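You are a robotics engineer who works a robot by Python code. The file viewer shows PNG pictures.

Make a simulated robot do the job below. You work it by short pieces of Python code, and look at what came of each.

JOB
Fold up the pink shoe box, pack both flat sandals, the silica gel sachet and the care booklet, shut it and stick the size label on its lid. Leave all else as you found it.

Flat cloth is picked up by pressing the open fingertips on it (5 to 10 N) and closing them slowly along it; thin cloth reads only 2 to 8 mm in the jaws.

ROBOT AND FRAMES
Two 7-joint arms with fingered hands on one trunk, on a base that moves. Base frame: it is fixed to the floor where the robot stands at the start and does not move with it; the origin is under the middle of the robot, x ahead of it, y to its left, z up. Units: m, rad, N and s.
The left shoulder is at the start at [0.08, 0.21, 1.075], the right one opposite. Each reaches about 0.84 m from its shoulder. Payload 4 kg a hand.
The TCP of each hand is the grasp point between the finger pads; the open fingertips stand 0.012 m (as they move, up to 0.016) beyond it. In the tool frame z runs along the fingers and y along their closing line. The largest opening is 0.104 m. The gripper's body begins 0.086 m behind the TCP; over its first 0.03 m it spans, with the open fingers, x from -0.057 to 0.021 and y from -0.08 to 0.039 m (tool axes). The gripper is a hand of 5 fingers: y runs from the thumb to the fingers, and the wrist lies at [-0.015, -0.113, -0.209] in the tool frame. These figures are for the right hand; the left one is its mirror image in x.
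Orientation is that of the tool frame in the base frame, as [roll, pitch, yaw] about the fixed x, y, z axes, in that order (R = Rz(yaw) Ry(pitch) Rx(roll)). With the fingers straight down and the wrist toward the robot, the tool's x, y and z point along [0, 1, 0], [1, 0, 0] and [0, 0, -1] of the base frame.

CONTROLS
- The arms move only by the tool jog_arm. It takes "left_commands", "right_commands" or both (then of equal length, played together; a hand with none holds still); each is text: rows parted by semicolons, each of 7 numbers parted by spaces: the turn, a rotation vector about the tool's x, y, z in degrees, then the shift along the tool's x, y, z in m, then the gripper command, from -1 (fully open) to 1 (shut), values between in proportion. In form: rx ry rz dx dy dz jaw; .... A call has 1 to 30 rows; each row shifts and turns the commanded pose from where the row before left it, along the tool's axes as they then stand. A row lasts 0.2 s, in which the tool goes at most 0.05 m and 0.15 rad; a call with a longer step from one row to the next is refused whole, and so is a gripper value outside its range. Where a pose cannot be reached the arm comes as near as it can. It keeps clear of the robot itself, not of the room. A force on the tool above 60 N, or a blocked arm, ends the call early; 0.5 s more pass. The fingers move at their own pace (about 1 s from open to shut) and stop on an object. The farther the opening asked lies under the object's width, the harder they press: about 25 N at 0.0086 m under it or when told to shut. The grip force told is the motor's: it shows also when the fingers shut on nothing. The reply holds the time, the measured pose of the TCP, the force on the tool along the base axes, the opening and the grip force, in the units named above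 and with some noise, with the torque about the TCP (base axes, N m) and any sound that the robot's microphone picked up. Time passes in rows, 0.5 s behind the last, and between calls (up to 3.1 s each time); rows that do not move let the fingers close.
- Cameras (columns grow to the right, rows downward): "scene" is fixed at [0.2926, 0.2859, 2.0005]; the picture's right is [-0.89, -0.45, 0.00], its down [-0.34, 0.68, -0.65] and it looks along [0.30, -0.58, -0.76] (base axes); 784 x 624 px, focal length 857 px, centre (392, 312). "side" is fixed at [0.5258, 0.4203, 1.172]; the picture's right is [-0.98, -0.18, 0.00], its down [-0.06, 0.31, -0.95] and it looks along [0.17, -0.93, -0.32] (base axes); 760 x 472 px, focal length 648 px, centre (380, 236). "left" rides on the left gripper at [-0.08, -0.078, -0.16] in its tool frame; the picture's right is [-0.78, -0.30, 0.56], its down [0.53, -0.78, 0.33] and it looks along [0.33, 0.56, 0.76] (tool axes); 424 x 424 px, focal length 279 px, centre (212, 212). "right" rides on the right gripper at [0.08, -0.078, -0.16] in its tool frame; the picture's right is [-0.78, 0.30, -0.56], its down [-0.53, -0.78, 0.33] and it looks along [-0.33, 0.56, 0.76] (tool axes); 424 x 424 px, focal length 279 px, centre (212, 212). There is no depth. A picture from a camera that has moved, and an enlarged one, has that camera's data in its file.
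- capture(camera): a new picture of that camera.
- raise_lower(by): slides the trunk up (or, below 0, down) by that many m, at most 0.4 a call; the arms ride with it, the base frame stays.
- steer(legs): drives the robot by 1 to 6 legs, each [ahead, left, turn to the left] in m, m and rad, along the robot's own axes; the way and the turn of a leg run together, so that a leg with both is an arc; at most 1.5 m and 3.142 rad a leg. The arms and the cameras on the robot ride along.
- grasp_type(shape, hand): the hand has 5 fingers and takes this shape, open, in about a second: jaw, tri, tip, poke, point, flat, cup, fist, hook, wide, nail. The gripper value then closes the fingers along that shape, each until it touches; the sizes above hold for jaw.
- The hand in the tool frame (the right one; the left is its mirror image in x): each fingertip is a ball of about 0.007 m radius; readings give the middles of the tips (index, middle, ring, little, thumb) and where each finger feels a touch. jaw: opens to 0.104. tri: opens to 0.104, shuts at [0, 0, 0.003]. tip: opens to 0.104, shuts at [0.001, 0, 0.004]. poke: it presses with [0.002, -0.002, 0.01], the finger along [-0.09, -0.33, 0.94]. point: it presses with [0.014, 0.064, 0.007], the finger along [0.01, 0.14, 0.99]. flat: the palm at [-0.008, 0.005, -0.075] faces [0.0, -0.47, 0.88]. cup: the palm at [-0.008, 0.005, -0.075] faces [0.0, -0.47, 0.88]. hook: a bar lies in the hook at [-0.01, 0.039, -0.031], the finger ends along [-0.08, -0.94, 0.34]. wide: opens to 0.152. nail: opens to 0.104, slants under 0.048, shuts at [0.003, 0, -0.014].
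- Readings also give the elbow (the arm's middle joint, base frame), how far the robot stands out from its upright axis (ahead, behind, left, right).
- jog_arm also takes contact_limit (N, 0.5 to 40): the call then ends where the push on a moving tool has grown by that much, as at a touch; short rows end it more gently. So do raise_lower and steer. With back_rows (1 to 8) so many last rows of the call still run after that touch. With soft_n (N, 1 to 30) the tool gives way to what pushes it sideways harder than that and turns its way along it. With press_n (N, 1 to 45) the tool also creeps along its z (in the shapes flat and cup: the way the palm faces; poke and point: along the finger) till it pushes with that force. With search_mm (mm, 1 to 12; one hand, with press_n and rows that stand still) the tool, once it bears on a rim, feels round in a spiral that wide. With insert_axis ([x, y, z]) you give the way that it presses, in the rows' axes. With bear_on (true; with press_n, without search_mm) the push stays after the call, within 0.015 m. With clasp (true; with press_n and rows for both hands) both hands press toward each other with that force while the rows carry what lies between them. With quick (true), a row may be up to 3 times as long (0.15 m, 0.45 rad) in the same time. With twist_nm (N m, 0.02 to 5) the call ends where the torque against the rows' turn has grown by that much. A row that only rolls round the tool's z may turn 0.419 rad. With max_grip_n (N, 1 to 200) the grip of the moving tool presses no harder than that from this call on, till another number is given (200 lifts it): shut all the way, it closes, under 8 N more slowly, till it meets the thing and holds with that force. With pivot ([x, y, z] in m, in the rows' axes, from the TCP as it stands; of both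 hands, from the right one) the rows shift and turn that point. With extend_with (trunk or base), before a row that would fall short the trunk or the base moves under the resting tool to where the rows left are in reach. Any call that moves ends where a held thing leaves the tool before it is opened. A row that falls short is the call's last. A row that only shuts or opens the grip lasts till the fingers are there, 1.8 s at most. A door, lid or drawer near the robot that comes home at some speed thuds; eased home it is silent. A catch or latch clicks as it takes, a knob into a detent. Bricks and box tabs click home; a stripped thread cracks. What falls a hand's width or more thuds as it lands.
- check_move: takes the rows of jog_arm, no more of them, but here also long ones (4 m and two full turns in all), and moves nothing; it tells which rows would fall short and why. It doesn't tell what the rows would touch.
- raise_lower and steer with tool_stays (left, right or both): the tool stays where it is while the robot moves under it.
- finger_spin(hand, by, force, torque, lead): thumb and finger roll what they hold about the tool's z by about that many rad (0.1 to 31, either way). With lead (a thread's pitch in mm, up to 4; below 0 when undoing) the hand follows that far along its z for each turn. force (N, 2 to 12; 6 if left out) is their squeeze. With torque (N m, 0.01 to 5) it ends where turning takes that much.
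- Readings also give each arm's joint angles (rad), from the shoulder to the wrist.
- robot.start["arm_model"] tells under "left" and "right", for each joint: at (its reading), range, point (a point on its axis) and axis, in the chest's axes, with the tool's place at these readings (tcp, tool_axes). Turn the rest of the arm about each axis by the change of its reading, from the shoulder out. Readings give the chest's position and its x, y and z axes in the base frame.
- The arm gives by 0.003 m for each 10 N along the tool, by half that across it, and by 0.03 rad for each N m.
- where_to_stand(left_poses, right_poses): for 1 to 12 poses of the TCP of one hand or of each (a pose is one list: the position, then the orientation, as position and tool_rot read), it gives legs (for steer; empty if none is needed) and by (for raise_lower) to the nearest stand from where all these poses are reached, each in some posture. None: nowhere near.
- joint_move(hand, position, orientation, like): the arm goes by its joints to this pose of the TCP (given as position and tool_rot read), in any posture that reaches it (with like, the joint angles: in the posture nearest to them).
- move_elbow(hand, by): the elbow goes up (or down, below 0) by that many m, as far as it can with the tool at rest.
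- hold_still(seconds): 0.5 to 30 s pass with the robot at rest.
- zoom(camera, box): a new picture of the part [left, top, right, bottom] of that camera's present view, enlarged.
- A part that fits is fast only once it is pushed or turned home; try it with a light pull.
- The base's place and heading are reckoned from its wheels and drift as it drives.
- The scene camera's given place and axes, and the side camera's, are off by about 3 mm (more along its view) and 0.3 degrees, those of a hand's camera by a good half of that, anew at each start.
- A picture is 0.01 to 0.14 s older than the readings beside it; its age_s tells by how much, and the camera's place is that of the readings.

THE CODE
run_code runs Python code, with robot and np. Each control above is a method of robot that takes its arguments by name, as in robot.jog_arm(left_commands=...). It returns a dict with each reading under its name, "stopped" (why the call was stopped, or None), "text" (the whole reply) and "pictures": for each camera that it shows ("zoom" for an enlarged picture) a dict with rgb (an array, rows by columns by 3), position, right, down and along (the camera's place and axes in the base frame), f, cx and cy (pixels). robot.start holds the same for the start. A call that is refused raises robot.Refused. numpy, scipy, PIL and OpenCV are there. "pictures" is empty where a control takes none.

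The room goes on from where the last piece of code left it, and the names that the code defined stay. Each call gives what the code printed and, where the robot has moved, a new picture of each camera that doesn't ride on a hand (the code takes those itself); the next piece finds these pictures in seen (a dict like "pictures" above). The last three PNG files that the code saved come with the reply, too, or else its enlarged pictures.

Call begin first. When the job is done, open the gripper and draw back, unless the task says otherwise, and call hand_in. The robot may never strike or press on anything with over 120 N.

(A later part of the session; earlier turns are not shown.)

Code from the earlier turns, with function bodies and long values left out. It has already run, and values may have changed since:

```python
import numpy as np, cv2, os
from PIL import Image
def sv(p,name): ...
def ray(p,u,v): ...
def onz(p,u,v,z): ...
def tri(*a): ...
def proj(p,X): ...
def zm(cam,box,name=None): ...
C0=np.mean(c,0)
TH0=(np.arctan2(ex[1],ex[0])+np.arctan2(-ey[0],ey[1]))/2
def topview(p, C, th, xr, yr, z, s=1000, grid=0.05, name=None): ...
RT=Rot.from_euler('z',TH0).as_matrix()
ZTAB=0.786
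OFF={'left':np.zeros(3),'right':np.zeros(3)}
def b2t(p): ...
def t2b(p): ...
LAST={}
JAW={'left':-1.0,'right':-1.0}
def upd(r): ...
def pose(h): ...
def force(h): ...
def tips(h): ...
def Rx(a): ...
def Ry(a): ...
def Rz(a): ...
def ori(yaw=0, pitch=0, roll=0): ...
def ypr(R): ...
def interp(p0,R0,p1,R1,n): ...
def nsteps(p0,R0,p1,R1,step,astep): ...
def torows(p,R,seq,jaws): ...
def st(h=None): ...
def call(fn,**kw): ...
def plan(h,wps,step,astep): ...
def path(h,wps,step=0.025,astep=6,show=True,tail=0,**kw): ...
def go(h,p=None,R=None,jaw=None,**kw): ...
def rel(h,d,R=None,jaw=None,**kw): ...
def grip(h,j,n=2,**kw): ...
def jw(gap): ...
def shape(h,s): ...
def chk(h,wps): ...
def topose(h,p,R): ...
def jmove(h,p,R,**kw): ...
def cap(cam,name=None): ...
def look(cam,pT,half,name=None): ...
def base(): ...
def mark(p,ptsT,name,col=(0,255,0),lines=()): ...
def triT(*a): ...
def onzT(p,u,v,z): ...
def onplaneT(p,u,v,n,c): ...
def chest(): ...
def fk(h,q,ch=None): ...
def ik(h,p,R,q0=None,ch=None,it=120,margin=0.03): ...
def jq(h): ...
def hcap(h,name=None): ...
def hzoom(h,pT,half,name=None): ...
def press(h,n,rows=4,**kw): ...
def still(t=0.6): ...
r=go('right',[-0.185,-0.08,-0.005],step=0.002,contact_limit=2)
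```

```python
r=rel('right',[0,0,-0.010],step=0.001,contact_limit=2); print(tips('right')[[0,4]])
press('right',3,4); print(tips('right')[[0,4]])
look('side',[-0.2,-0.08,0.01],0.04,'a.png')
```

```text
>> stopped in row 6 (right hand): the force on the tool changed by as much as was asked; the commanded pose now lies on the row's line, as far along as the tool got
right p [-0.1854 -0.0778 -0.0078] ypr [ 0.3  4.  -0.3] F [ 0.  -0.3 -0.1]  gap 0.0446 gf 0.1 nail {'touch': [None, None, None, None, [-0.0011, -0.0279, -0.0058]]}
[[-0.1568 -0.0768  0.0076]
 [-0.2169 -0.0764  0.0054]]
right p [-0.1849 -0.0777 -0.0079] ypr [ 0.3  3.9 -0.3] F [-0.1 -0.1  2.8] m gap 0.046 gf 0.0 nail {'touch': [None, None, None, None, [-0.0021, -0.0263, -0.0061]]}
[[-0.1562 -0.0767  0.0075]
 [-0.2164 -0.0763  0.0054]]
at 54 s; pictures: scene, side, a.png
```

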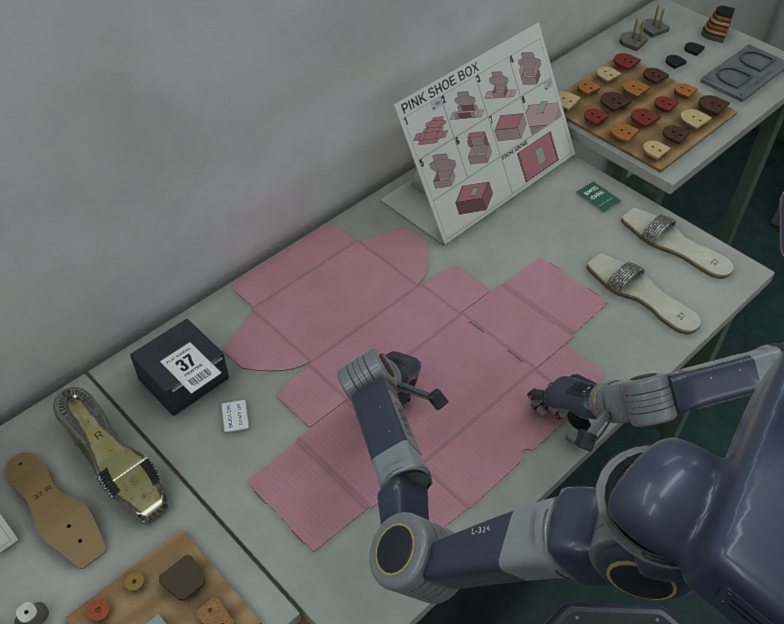

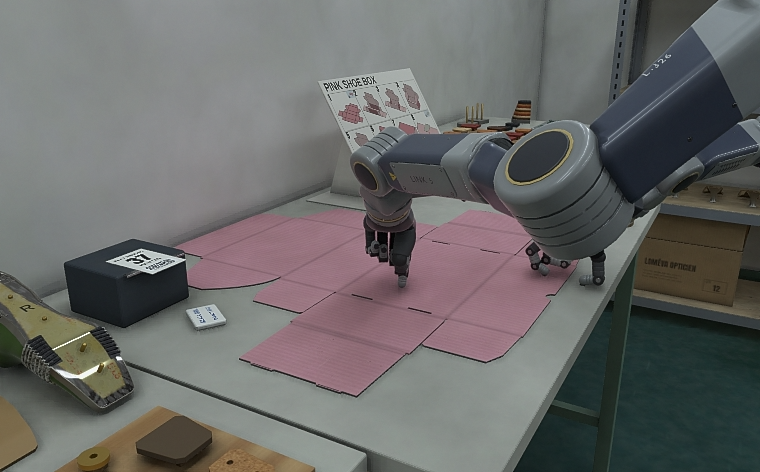

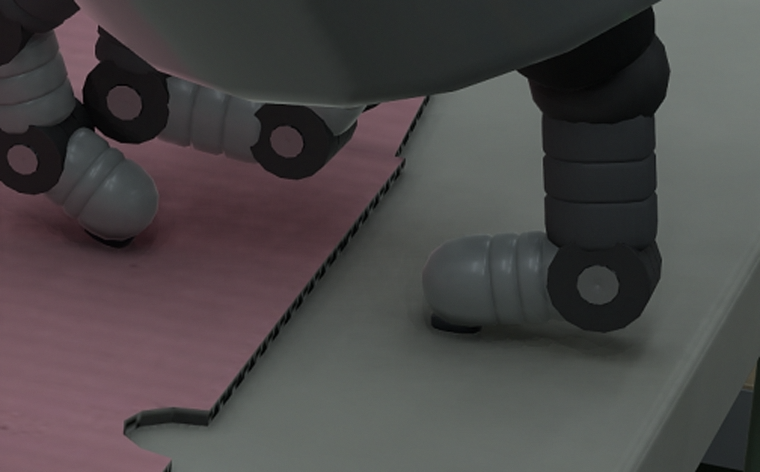

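```python
OFF['right'][2]=-0.0065; OFF['left'][2]=-0.006
def touchpts(h):
    t=LAST['_last'].get(h+'_touch'); p,R=pose(h)
    return None if t is None else {n:(p+R@np.array(x)).round(4) for n,x in zip('IMRLT',t) if x is not None}
def st(h=None):
    for k in ([h] if h else ['left','right']):
        p,R=pose(k); mf=LAST['_last'].get(k+'_mean force')
        print(k,'p',p.round(4),'ypr',ypr(R),'F',(force(k) if mf is None else RT.T@np.array(mf)).round(1),'m' if mf is not None else '','gap',LAST[k+'_finger_gap'],'gf',LAST[k+'_grasp_force'],LAST[k+'_shape'],touchpts(k) or '')
def at(pt,R,off): return np.array(pt,float)-R@np.array(off,float)
NT=np.array([-0.001,-0.0265,-0.006])
p,R=pose('right'); n0=p+R@NT; print(n0)
R1=ori(0,9)
go('right',at(n0+[0,0,0.002],R1,NT),R1,astep=2)
press('right',3,5); print(tips('right')[[0,4]])
for k in range(5):
    rel('right',[0.004,0,0],step=0.001,press_n=3,tail=3); print(tips('right')[[0,4]].ravel())
    if force('right')[0]<-6: break
look('side',[-0.2,-0.08,0.01],0.04,'a.png')
```

```text
[-0.2117 -0.0788 -0.0002]
right p [-0.1846 -0.0781 -0.002 ] ypr [-0.3  9.2 -0. ] F [ 0.2 -0.3 -0.3]  gap 0.046 gf 0.1 nail 
right p [-0.1847 -0.0779 -0.0025] ypr [-0.3  9.1 -0. ] F [ 0.1 -0.3  2.7] m gap 0.0459 gf 0.1 nail {'T': array([-0.2191, -0.0806, -0.0012])}
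[[-0.1576 -0.0772  0.0154]
 [-0.2177 -0.0765  0.0077]]
right p [-0.1812 -0.079  -0.0003] ypr [-0.4  8.9  0.1] F [-0.9 -0.3  3. ] m gap 0.0463 gf 0.1 nail {'T': array([-0.2163, -0.0803,  0.0009])}
[-0.154  -0.0784  0.0175 -0.2138 -0.0775  0.0089]
right p [-0.1773 -0.0779 -0.0011] ypr [-0.4  9.  -0.1] F [-0.9 -0.4  2.9] m gap 0.0464 gf 0.0 nail {'T': array([-0.2124, -0.0811,  0.0007])}
[-0.1501 -0.0773  0.0168 -0.2097 -0.0771  0.0093]
right p [-0.1718 -0.0782 -0.0016] ypr [-0.4  9.  -0.1] F [-0.2 -0.1  3. ] m gap 0.0462 gf 0.0 nail {'T': array([-0.2065, -0.0813, -0.0003])}
[-0.1446 -0.0776  0.0163 -0.2039 -0.0782  0.0079]
right p [-0.1692 -0.0783 -0.001 ] ypr [-0.1  9.1 -0.1] F [-1.2 -0.4  3. ] m gap 0.0461 gf 0.0 nail {'T': array([-0.2041, -0.0814, -0.0003])}
[-0.1421 -0.0775  0.0169 -0.2027 -0.0773  0.008 ]
right p [-0.1638 -0.0772  0.0004] ypr [-0.1  9.1 -0.1] F [-0.  0.  3.] m gap 0.0461 gf 0.0 nail {'T': array([-0.199 , -0.0806,  0.0017])}
[-0.1367 -0.0764  0.0183 -0.1973 -0.0763  0.0094]
at 64 s; pictures: scene, side, a.png
```

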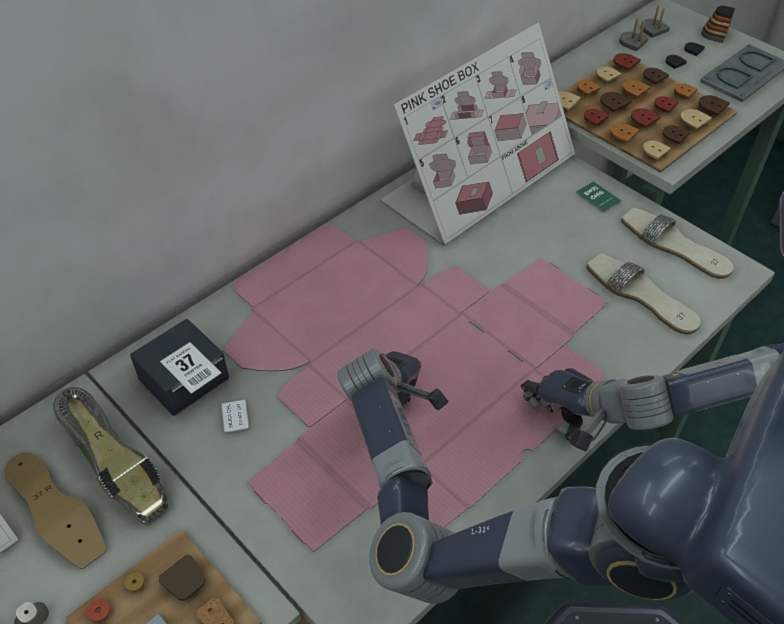

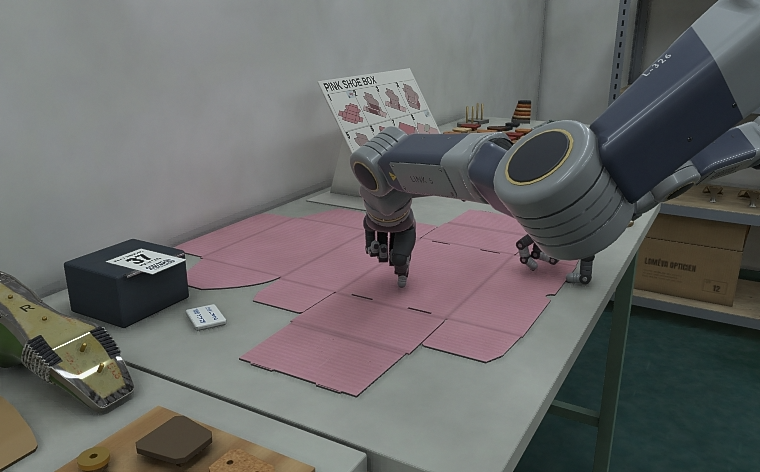

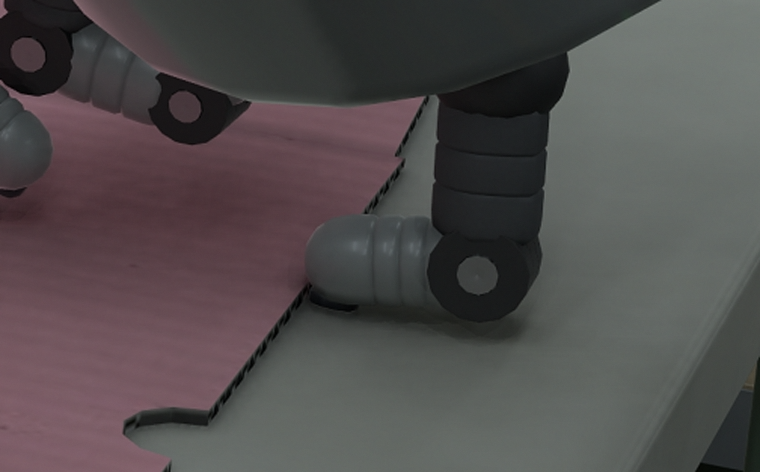

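```python
ims=[]
for k in range(4):
    rel('right',[0.002,0,0],step=0.001,press_n=3,tail=3); print(tips('right')[[0,4]].ravel())
    ims.append(np.asarray(look('side',[-0.2,-0.08,0.005],0.025)['rgb']))
    if LAST['_last']['right_mean force'][0]<-5: break
def mosaic(ims,name,cols=2,sc=1.0):
    ims=[np.asarray(i['rgb'] if isinstance(i,dict) else i).astype(np.uint8) for i in ims]
    H=max(i.shape[0] for i in ims);W=max(i.shape[1] for i in ims); rows=(len(ims)+cols-1)//cols
    M=np.zeros((H*rows,W*min(cols,len(ims)),3),np.uint8)
    for k,i in enumerate(ims): M[(k//cols)*H:(k//cols)*H+i.shape[0],(k%cols)*W:(k%cols)*W+i.shape[1]]=i
    if sc!=1: M=cv2.resize(M,None,fx=sc,fy=sc,interpolation=cv2.INTER_AREA if sc<1 else cv2.INTER_CUBIC)
    Image.fromarray(M).save(name)
mosaic(ims,'a.png',2,0.7); st('left')
```

```text
right p [-0.1632 -0.0786  0.0001] ypr [-0.3  9.   0.1] F [-1.6  0.7  3.1] m gap 0.0466 gf 0.0 nail {'T': array([-0.196 , -0.0807,  0.0017])}
[-0.136  -0.0779  0.018  -0.1962 -0.0776  0.0101]
right p [-0.1619 -0.0795 -0.0015] ypr [-0.3  9.   0.1] F [-4.  -0.7  2.5] m gap 0.0456 gf 0.1 nail {'T': array([-0.1923, -0.0816,  0.001 ])}
[-0.1347 -0.0788  0.0164 -0.1949 -0.078   0.0084]
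right p [-0.1596 -0.0782 -0.0009] ypr [-0.3  9.1  0.1] F [-4.2 -1.1  1.9] m gap 0.046 gf 0.1 nail {'T': array([-0.1895, -0.0808,  0.0007])}
[-0.1325 -0.0775  0.017  -0.1927 -0.0766  0.0089]
right p [-0.1576 -0.0793 -0.0016] ypr [-0.3  9.1 -0.1] F [-5.  -0.7  1.6] m gap 0.0461 gf 0.1 nail {'T': array([-0.1873, -0.0818,  0.0005])}
[-0.1305 -0.0786  0.0163 -0.1907 -0.0777  0.0082]
left p [0.0214 0.082  0.0146] ypr [-65.    0.6   0.5] F [ 2.4 -0.4 11.7] m gap 0.0 gf 0.1 poke {'I': array([0.0212, 0.073 , 0.0033])}
at 69 s; pictures: scene, side, a.png
```

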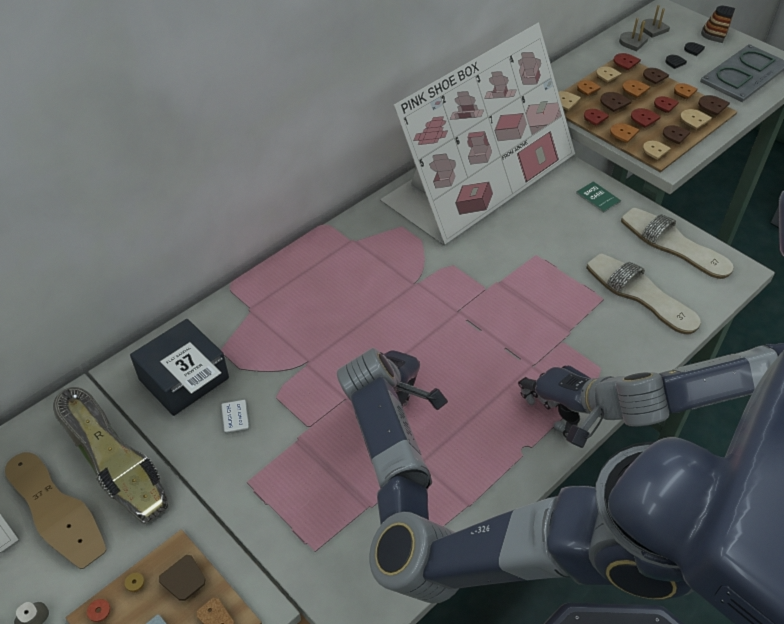

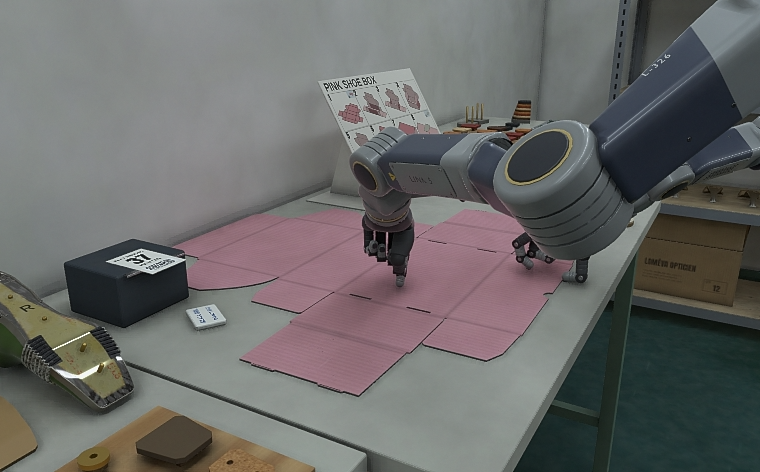

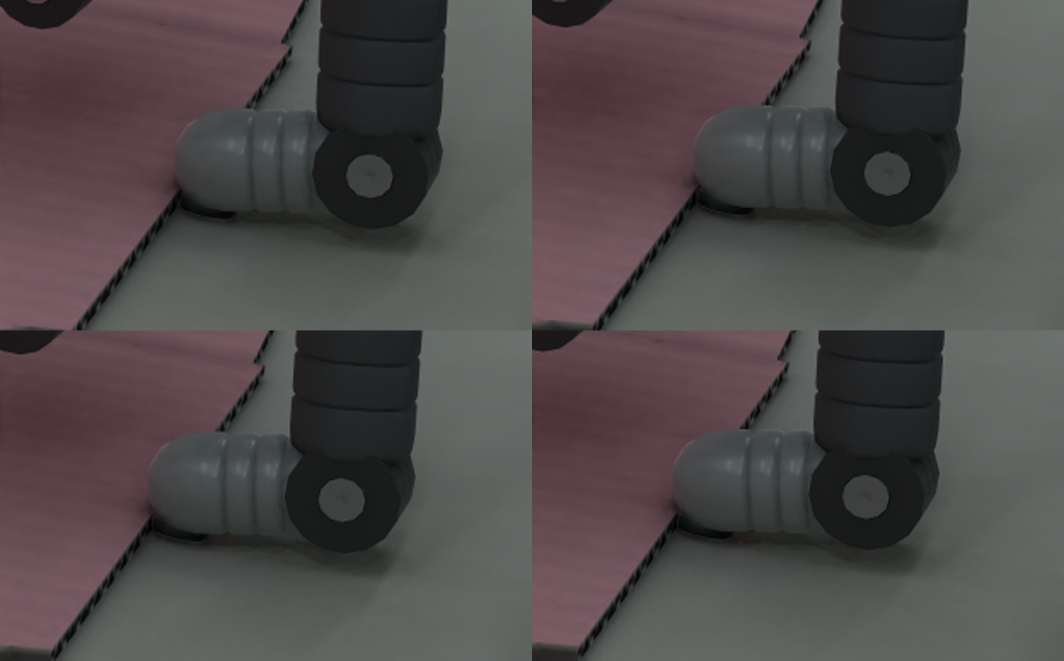

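```python
ims=[]
for k in range(4):
    rel('right',[0.0012,0,0.005],step=0.002,tail=3)
    ims.append(look('side',[-0.19,-0.08,0.01],0.035))
mosaic(ims,'a.png',2,0.7); st('left')
```

```text
right p [-0.1555 -0.0793  0.0027] ypr [-0.3  9.1 -0.1] F [-3.4 -1.8 -0.4] m gap 0.0459 gf 0.1 nail {'T': array([-0.1819, -0.0812,  0.0042])}
right p [-0.1538 -0.079   0.0091] ypr [-0.2  9.2 -0.1] F [-1.7 -0.6 -0.1] m gap 0.0446 gf 0.0 nail 
right p [-0.1522 -0.0793  0.0142] ypr [-0.2  9.3  0.1] F [ 0.3  0.1 -0.1] m gap 0.0446 gf 0.1 nail 
right p [-0.1516 -0.0794  0.0184] ypr [-0.2  9.3  0.1] F [-0.4 -0.3  0.1] m gap 0.0446 gf 0.1 nail 
left p [0.0224 0.083  0.0138] ypr [-65.    0.6   0.5] F [ 2.1  0.5 13. ] m gap 0.0 gf 0.1 poke {'I': array([0.0224, 0.074 , 0.0034])}
at 75 s; pictures: scene, side, a.png
```

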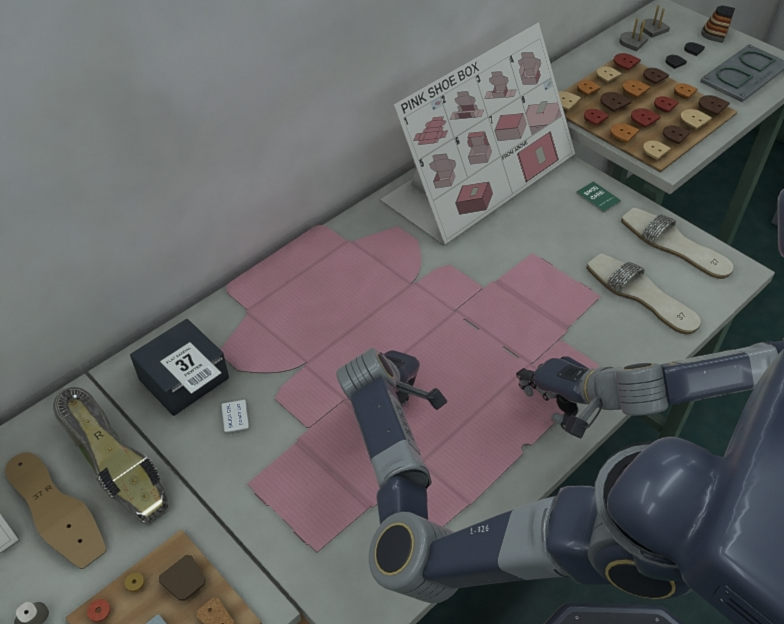

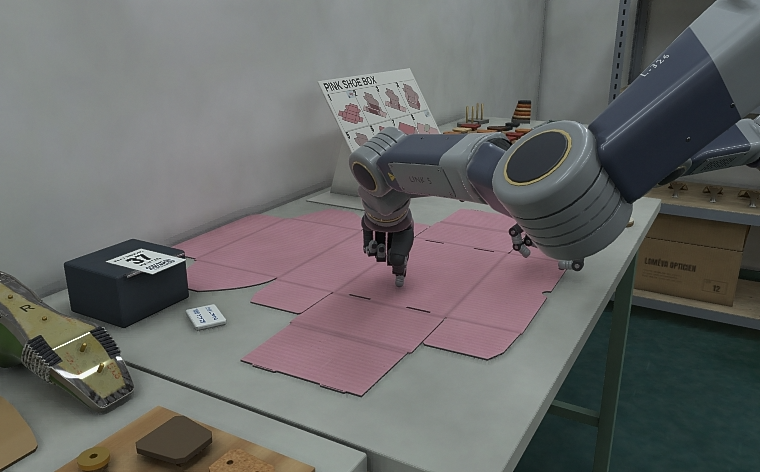

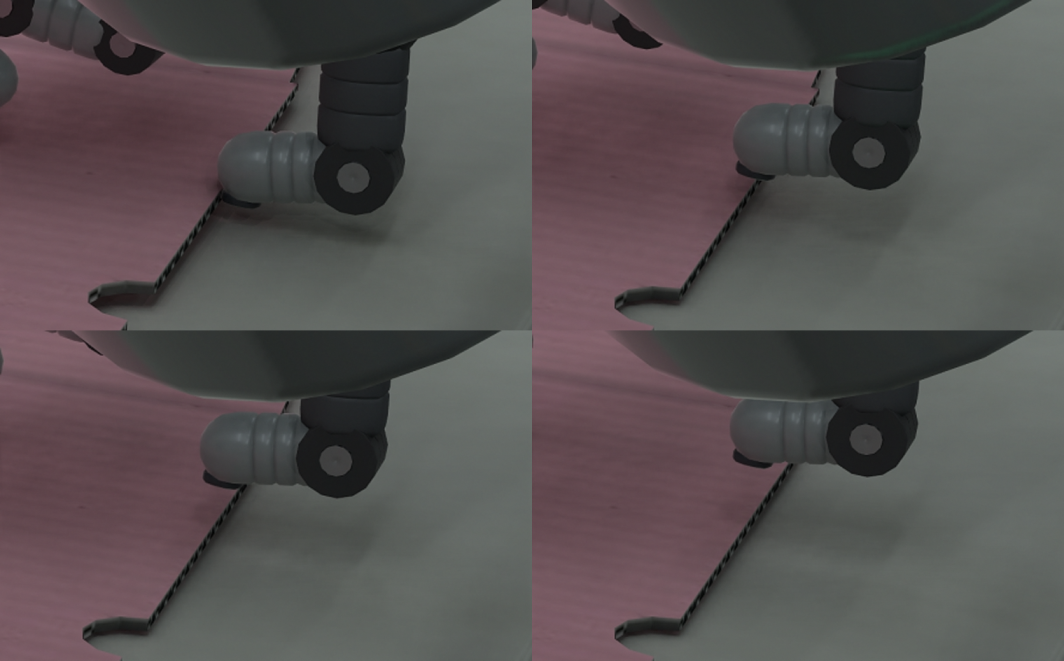

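```python
go('right',[-0.15,-0.25,0.15],ori(30)); shape('right','jaw')
rel('left',[0,0,0.05]); shape('left','jaw')
go('left',[-0.05,0.16,0.16],ori(-45))
def tv(p,xr,yr,z=0.003,s=1200,grid=0.05,name=None,zoff=None):
    return topview(p,C0,TH0,xr,yr,ZTAB+z,s,grid,name)
def fixp(p,off):
    p=dict(p); p['position']=np.array(p['position'])-RT@np.array(off); return p
tv(cap('scene'),(-0.3,0.5),(-0.45,0.45),name='a.png',s=1100)
a=tv(hcap('left'),(-0.25,0.25),(-0.3,0.3)); b=tv(hcap('right'),(-0.25,0.25),(-0.3,0.3)); mosaic([a,b],'b.png')
```

```text
right p [-0.1476 -0.2505  0.1489] ypr [30.1 -0.2  0.1] F [ 0.4 -0.3  0.4]  gap 0.0446 gf 0.0 nail 
left p [0.0175 0.0829 0.0552] ypr [-64.9  -0.    0.3] F [0.4 0.4 0.3]  gap 0.0 gf 0.0 poke 
left p [-0.0493  0.1613  0.1619] ypr [-45.1  -0.1  -0.1] F [ 0.1 -0.2  0.5]  gap 0.1037 gf 0.1 jaw
at 87 s; pictures: scene, side, a.png, b.png
```

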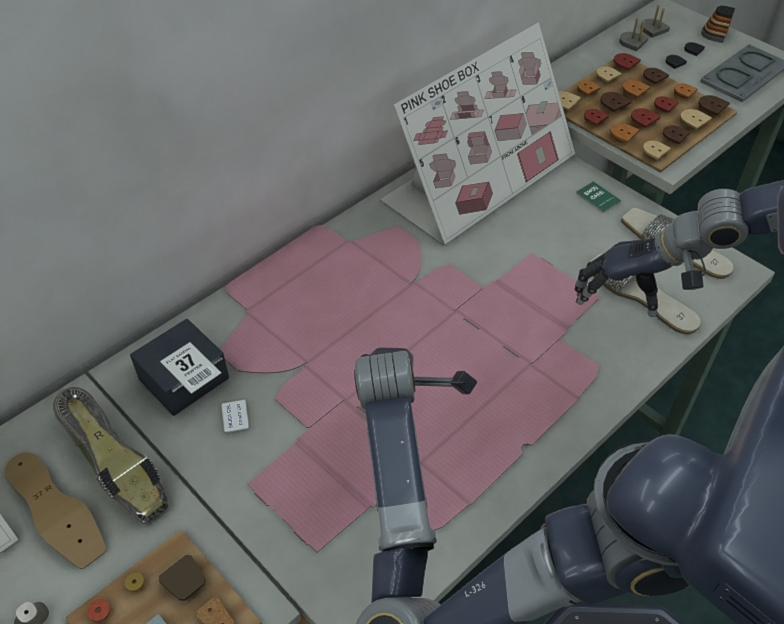

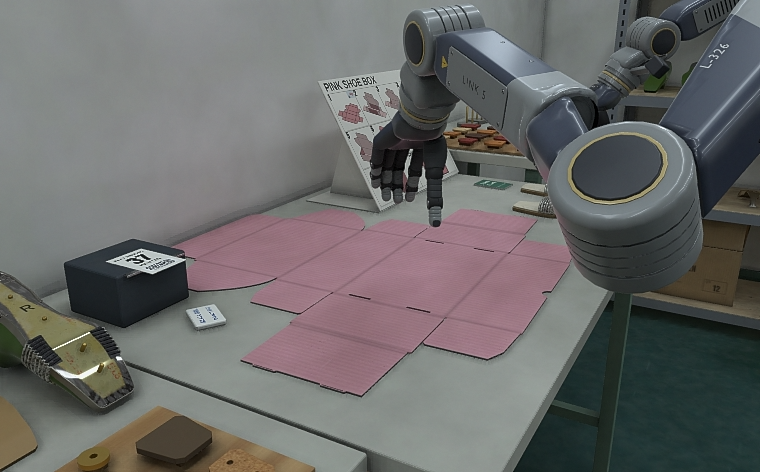

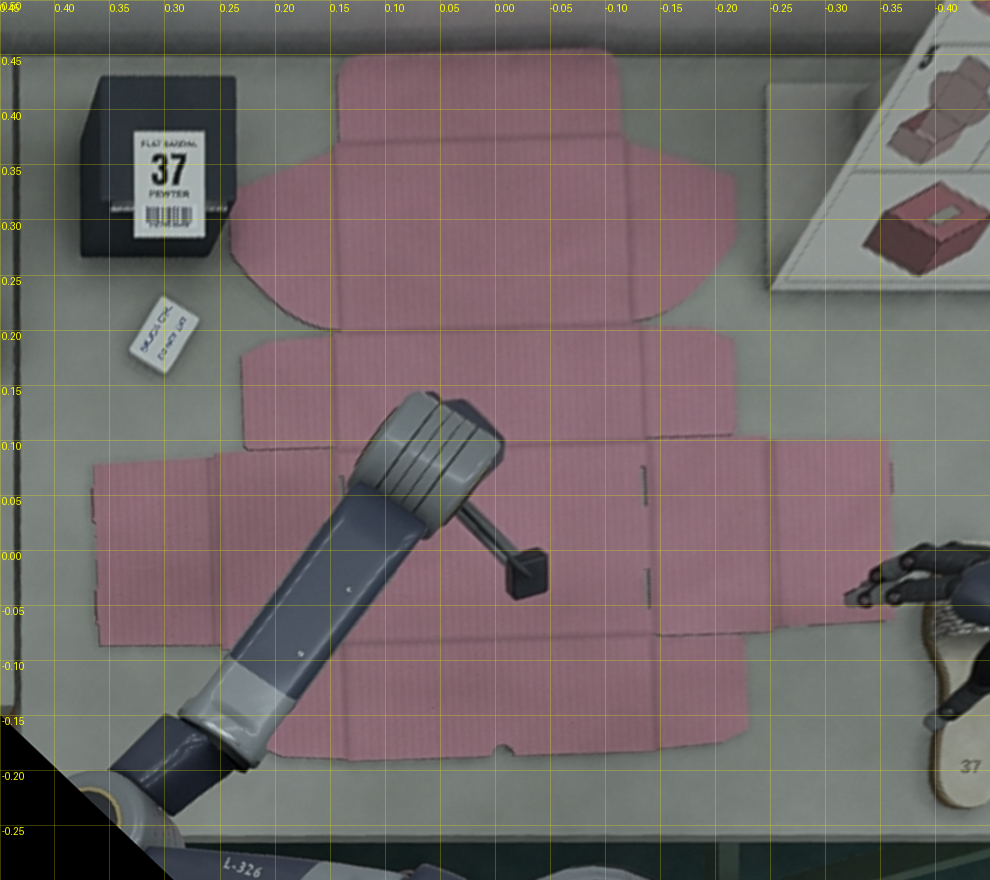

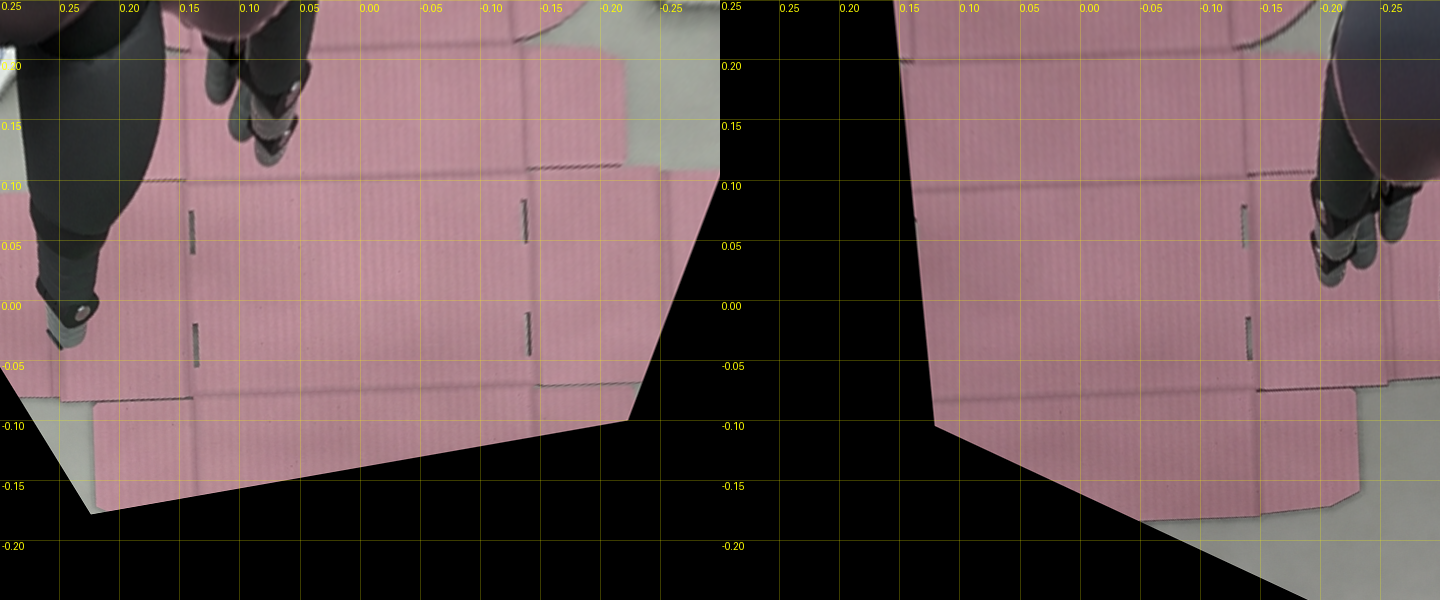

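```python
OFF['left'][:2]=[0.005,-0.014];OFF['right'][:2]=[0.005,-0.014]
def both(wl,wr,step=0.025,astep=6,tail=0,show=True,n=None,**kw):
    # waypoint lists of equal length, synchronised
    S={'left':[],'right':[]};J={'left':[],'right':[]};cur={h:(*pose(h),JAW[h]) for h in S}
    for a,b in zip(wl,wr):
        tg={}
        for h,w in (('left',a),('right',b)):
            p,R,j=cur[h]
            tg[h]=(p if w[0] is None else np.array(w[0],float),R if len(w)<2 or w[1] is None else w[1],j if len(w)<3 or w[2] is None else w[2])
        m=max(nsteps(*cur[h][:2],*tg[h][:2],step,astep) for h in S)
        for h in S:
            S[h]+=interp(*cur[h][:2],*tg[h][:2],m); J[h]+=[cur[h][2]+(tg[h][2]-cur[h][2])*k/m for k in range(1,m+1)]
        cur=tg
    rows={h:torows(*pose(h),S[h]+[S[h][-1]]*tail,J[h]+[J[h][-1]]*tail) for h in S}
    for i in range(0,len(rows['left']),30):
        r=call('jog_arm',left_commands=';'.join(rows['left'][i:i+30]),right_commands=';'.join(rows['right'][i:i+30]),**kw)
        for h in S: JAW[h]=J[h][min(i+29,len(J[h])-1)]
        if r['stopped']: break
    if show: st()
    return r
both([([0.0,0.18,0.03],ori(-30))],[([0.01,-0.18,0.03],ori(30))])
both([([0.0,0.18,0.017],)],[([0.01,-0.18,0.017],)],step=0.005)
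both([(None,)],[(None,)],tail=7,press_n=7)
pl=pose('left')[0];pr=pose('right')[0]
both([(pl+[-0.0145,-0.003,0],ori(-31.8))],[(pr+[-0.0255,-0.003,0],ori(28.2))],step=0.003,tail=2,press_n=7,bear_on=True)
tv(cap('scene'),(-0.3,0.5),(-0.45,0.45),name='a.png',s=1000)
```

```text
left p [0.0016 0.1783 0.0281] ypr [-30.   -0.   -0.2] F [-0.9 -0.  -0.5]  gap 0.1037 gf 0.0 jaw 
right p [ 0.0104 -0.1799  0.0295] ypr [30.2  0.1 -0.1] F [-0.3  1.1 -0.2]  gap 0.0954 gf 0.0 jaw 
left p [-0.      0.1811  0.0151] ypr [-30.   -0.   -0.2] F [-0.2 -0.3  0. ]  gap 0.1037 gf 0.1 jaw 
right p [ 0.0101 -0.1804  0.0188] ypr [30.2  0.1 -0.1] F [ 0.8  0.5 -0.5]  gap 0.0954 gf 0.0 jaw 
left p [0.0013 0.1818 0.0132] ypr [-29.9   1.   -0.1] F [-0.7  0.8  5. ] m gap 0.1037 gf 0.2 jaw {'M': array([0.0605, 0.16  , 0.0036])}
right p [ 0.0105 -0.1797  0.0149] ypr [30.1  1.2 -0.1] F [-1.  -0.7  5.1] m gap 0.0952 gf 0.1 jaw {'M': array([ 0.0672, -0.1564,  0.004 ])}
left p [-0.0114  0.1787  0.0139] ypr [-31.5   0.4   0.3] F [ 2.9 -0.2  7.1] m gap 0.1031 gf 0.0 jaw {'M': array([0.0453, 0.1546, 0.0041])}
right p [-0.0128 -0.1811  0.0139] ypr [28.5  0.5 -0.2] F [2.9 0.9 8.5] m gap 0.0954 gf 0.1 jaw {'M': array([ 0.0473, -0.1578,  0.0026])}
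at 99 s; pictures: scene, side, a.png
```

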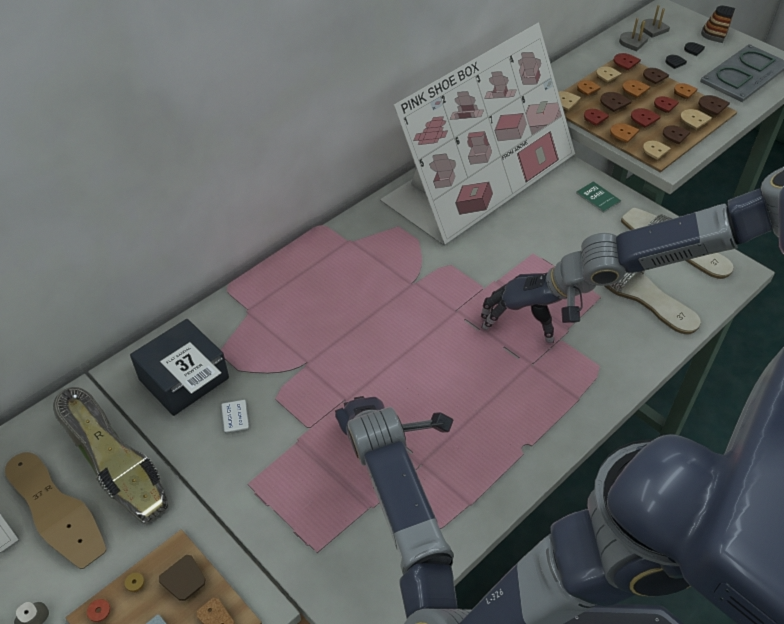

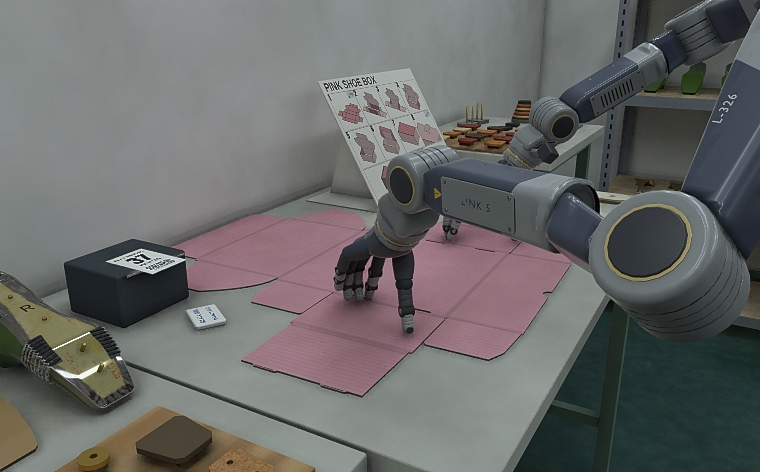

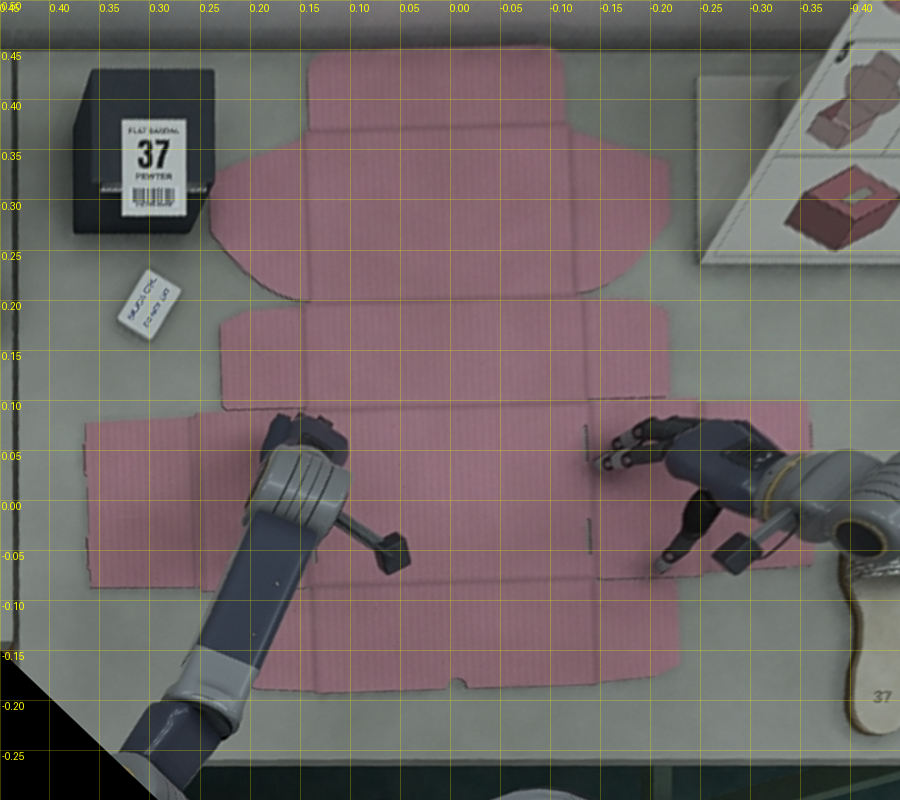

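```python
pl=pose('left')[0];pr=pose('right')[0]
both([(pl+[0,0,0.05],)],[(pr+[0,0,0.05],)])
shape('left','poke');shape('right','poke')
both([([0.108,0.29,0.05],ori(0))],[([0.122,-0.29,0.05],ori(0))])
both([([0.108,0.29,0.014],)],[([0.122,-0.29,0.014],)],step=0.01)
both([(None,)],[(None,)],tail=7,press_n=2)
print(tips('left')[0],tips('right')[0])
pl=pose('left')[0];pr=pose('right')[0]
both([([0.060,0.29,pl[2]],)],[([0.060,-0.29,pr[2]],)],step=0.004,tail=2,press_n=2)
tv(cap('scene'),(-0.3,0.5),(-0.45,0.45),name='a.png',s=1000)
```

```text
left p [-0.011   0.1779  0.0599] ypr [-32.1  -1.   -0.1] F [-0.2  0.   0.2]  gap 0.1035 gf 0.0 jaw 
right p [-0.0121 -0.1829  0.0594] ypr [28.3 -0.8  0. ] F [ 0.4  0.4 -0.3]  gap 0.0954 gf 0.2 jaw 
left p [0.1073 0.2894 0.0512] ypr [ 0.3 -0.  -0.1] F [-0.  -0.2 -0.7]  gap 0.0002 gf 0.1 poke 
right p [ 0.1205 -0.2902  0.0515] ypr [-0.1 -0.5  0.1] F [-0.3  0.8 -0.7]  gap 0.0 gf 0.1 poke 
left p [0.1079 0.2912 0.0128] ypr [0.3 0.1 0.1] F [-0.2 -0.1 -1. ]  gap 0.0002 gf 0.1 poke 
right p [ 0.1213 -0.2909  0.0139] ypr [-0.  -0.4  0. ] F [-0.6  0.3 -0.6]  gap 0.0 gf 0.1 poke 
left p [0.1067 0.2916 0.0111] ypr [0.3 0.1 0.1] F [-0.  -0.1  1.1] m gap 0.0002 gf 0.0 poke {'I': array([0.109 , 0.2871, 0.0007])}
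right p [ 0.1197 -0.2919  0.0117] ypr [-0.  -0.3 -0. ] F [ 0.2 -0.1  1.4] m gap 0.0 gf 0.0 poke {'I': array([ 0.1222, -0.2867,  0.0017])}
[0.1061 0.2892 0.0091] [ 0.1186 -0.2888  0.0097]
left p [0.0605 0.2895 0.0117] ypr [0.3 0.1 0.1] F [-0.   0.1  2.3] m gap 0.0002 gf 0.0 poke {'I': array([0.0617, 0.2875, 0.0027])}
right p [ 0.0625 -0.289   0.0127] ypr [-0.  -0.3 -0. ] F [0.6 0.3 2.2] m gap 0.0 gf 0.1 poke {'I': array([ 0.0668, -0.289 ,  0.0026])}
at 115 s; pictures: scene, side, a.png
```

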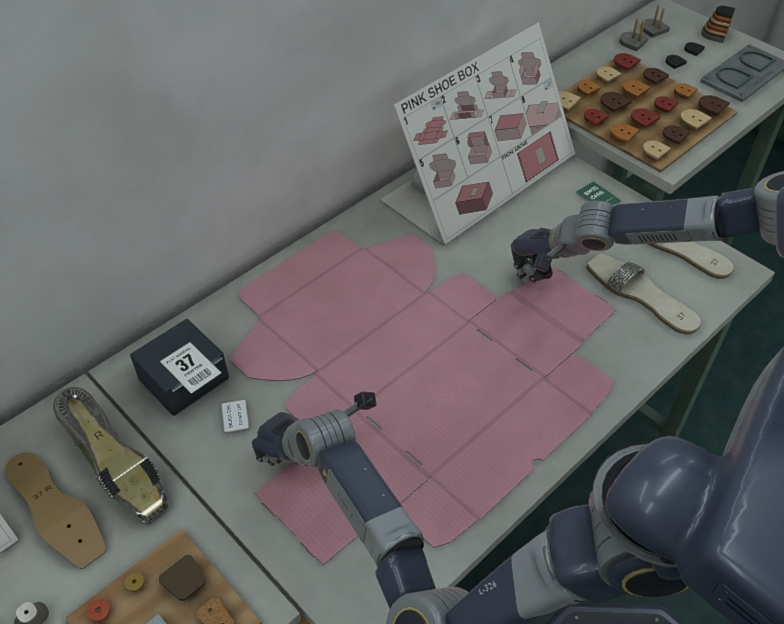

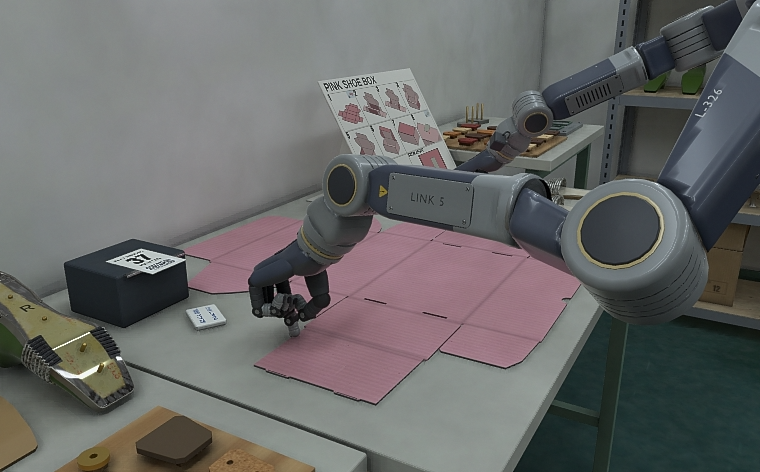

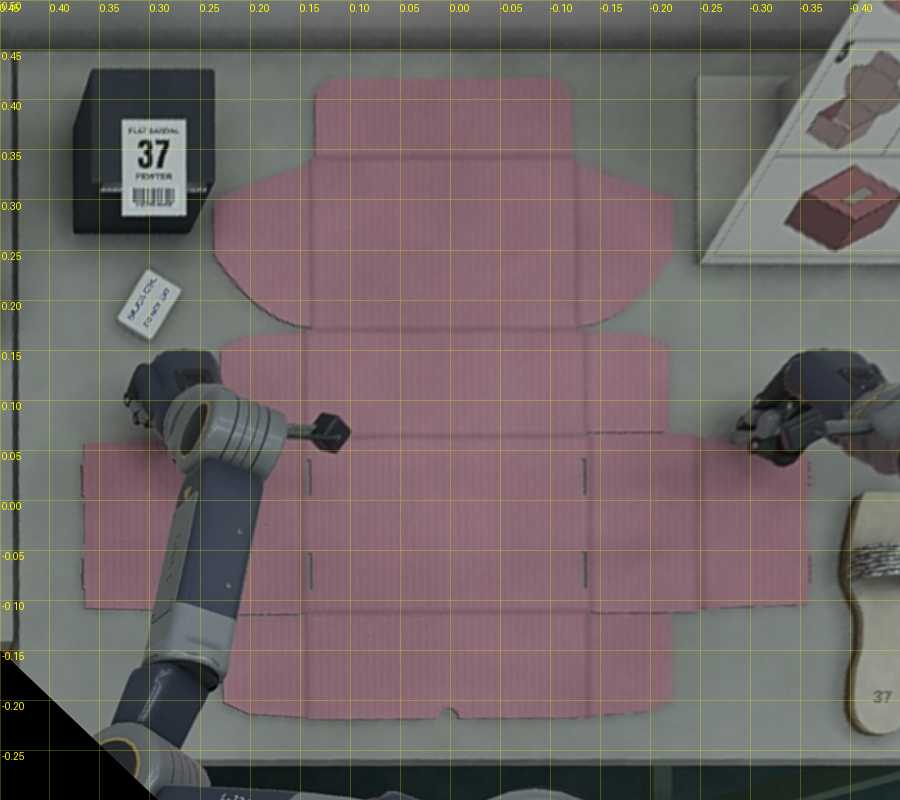

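```python
both([(None,)],[(None,)],tail=2,press_n=2,bear_on=True)
call('steer',legs=[[-0.09,0,0]]); st(); print(base())
tv(cap('scene'),(-0.45,0.4),(-0.45,0.45),name='a.png',s=900)
```

```text
left p [0.0601 0.289  0.0117] ypr [0.3 0.  0.1] F [0.2 0.2 2. ] m gap 0.0002 gf 0.1 poke {'I': array([0.0602, 0.2864, 0.0026])}
right p [ 0.0607 -0.2902  0.0126] ypr [-0.  -0.3 -0. ] F [0.7 0.3 0.9] m gap 0.0 gf 0.0 poke {'I': array([ 0.0612, -0.289 ,  0.0036])}
left p [-0.0304  0.2891  0.0115] ypr [0.3 0.  0.1] F [0.6 0.5 0.4]  gap 0.0002 gf 0.0 poke {'I': array([-0.0338,  0.2856,  0.0035])}
right p [-0.0294 -0.2895  0.0146] ypr [-0.1 -0.   0.1] F [-1.3 -0.6  4.2]  gap 0.0 gf 0.1 poke {'I': array([-0.0283, -0.2839,  0.0047])}
(array([-0.6414,  0.0069]), np.float64(-0.37749165562353565), 1.2247)
at 118 s; pictures: scene, side, a.png
```

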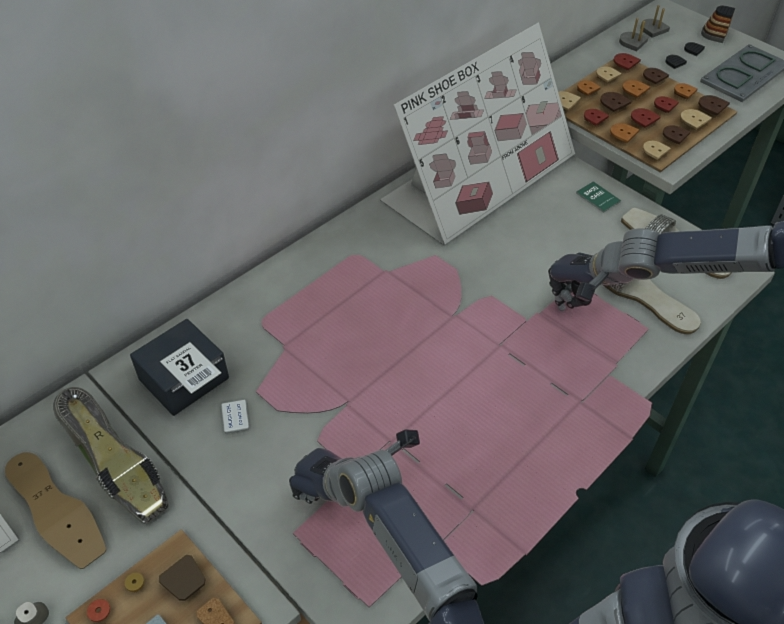

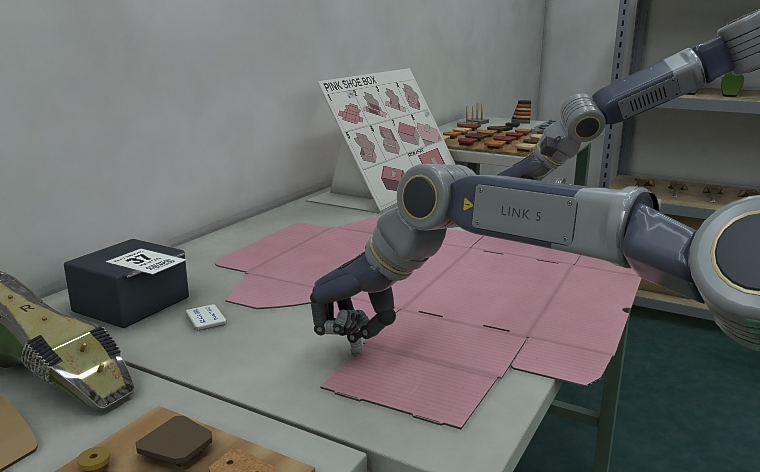

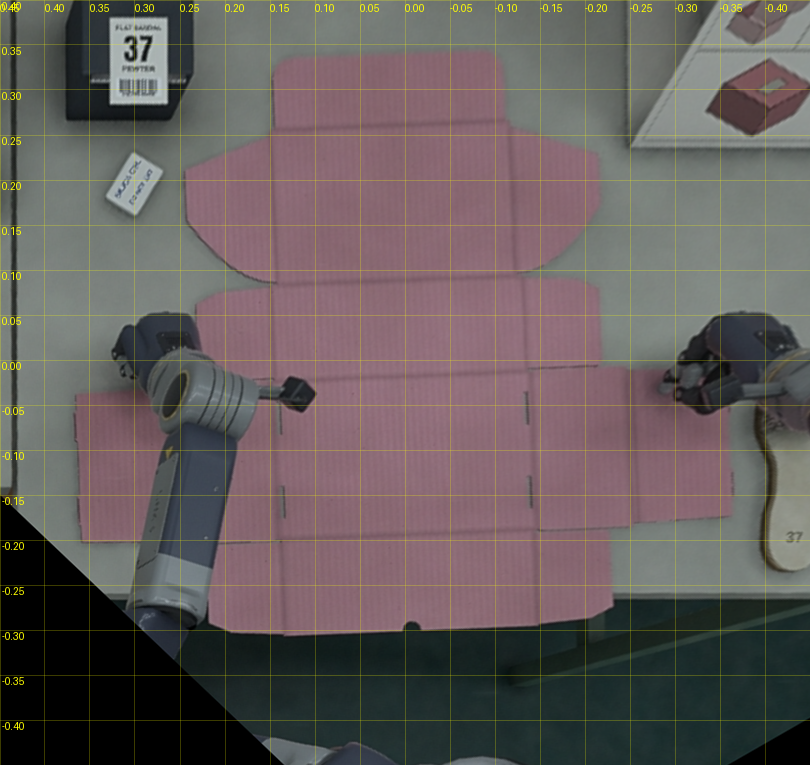

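```python
rel('right',[0,0,0.015],show=False); go('right',[0.012,-0.29,0.028],show=False); go('right',[0.012,-0.29,0.013],step=0.005,show=False)
press('right',2,6)
pr=pose('right')[0]
go('right',[-0.029,-0.29,pr[2]],step=0.003,press_n=2)
pl=pose('left')[0];pr=pose('right')[0]
both([([-0.125,0.287,pl[2]],)],[([-0.124,-0.292,pr[2]],)],step=0.004,tail=2,press_n=2)
tv(cap('scene'),(-0.45,0.4),(-0.45,0.45),name='a.png',s=900)
```

```text
right p [ 0.013  -0.2897  0.0107] ypr [-0.2 -0.2 -0. ] F [ 0.3 -0.2  1.8] m gap 0.0 gf 0.1 poke {'I': array([ 0.0154, -0.2838, -0.0005])}
right p [-0.0285 -0.2899  0.0132] ypr [-0.2 -0.2 -0. ] F [ 1.2 -0.   1.7]  gap 0.0 gf 0.1 poke {'I': array([-0.027 , -0.2918,  0.0027])}
left p [-0.1259  0.286   0.0112] ypr [0.3 0.  0.1] F [0.6 0.3 0.9] m gap 0.0002 gf 0.0 poke {'I': array([-0.1269,  0.2871,  0.0019])}
right p [-0.1237 -0.2932  0.0137] ypr [-0.2 -0.1 -0. ] F [-0.1 -0.9  2.3] m gap 0.0 gf 0.0 poke {'I': array([-0.1205, -0.2882,  0.0027])}
at 131 s; pictures: scene, side, a.png
```

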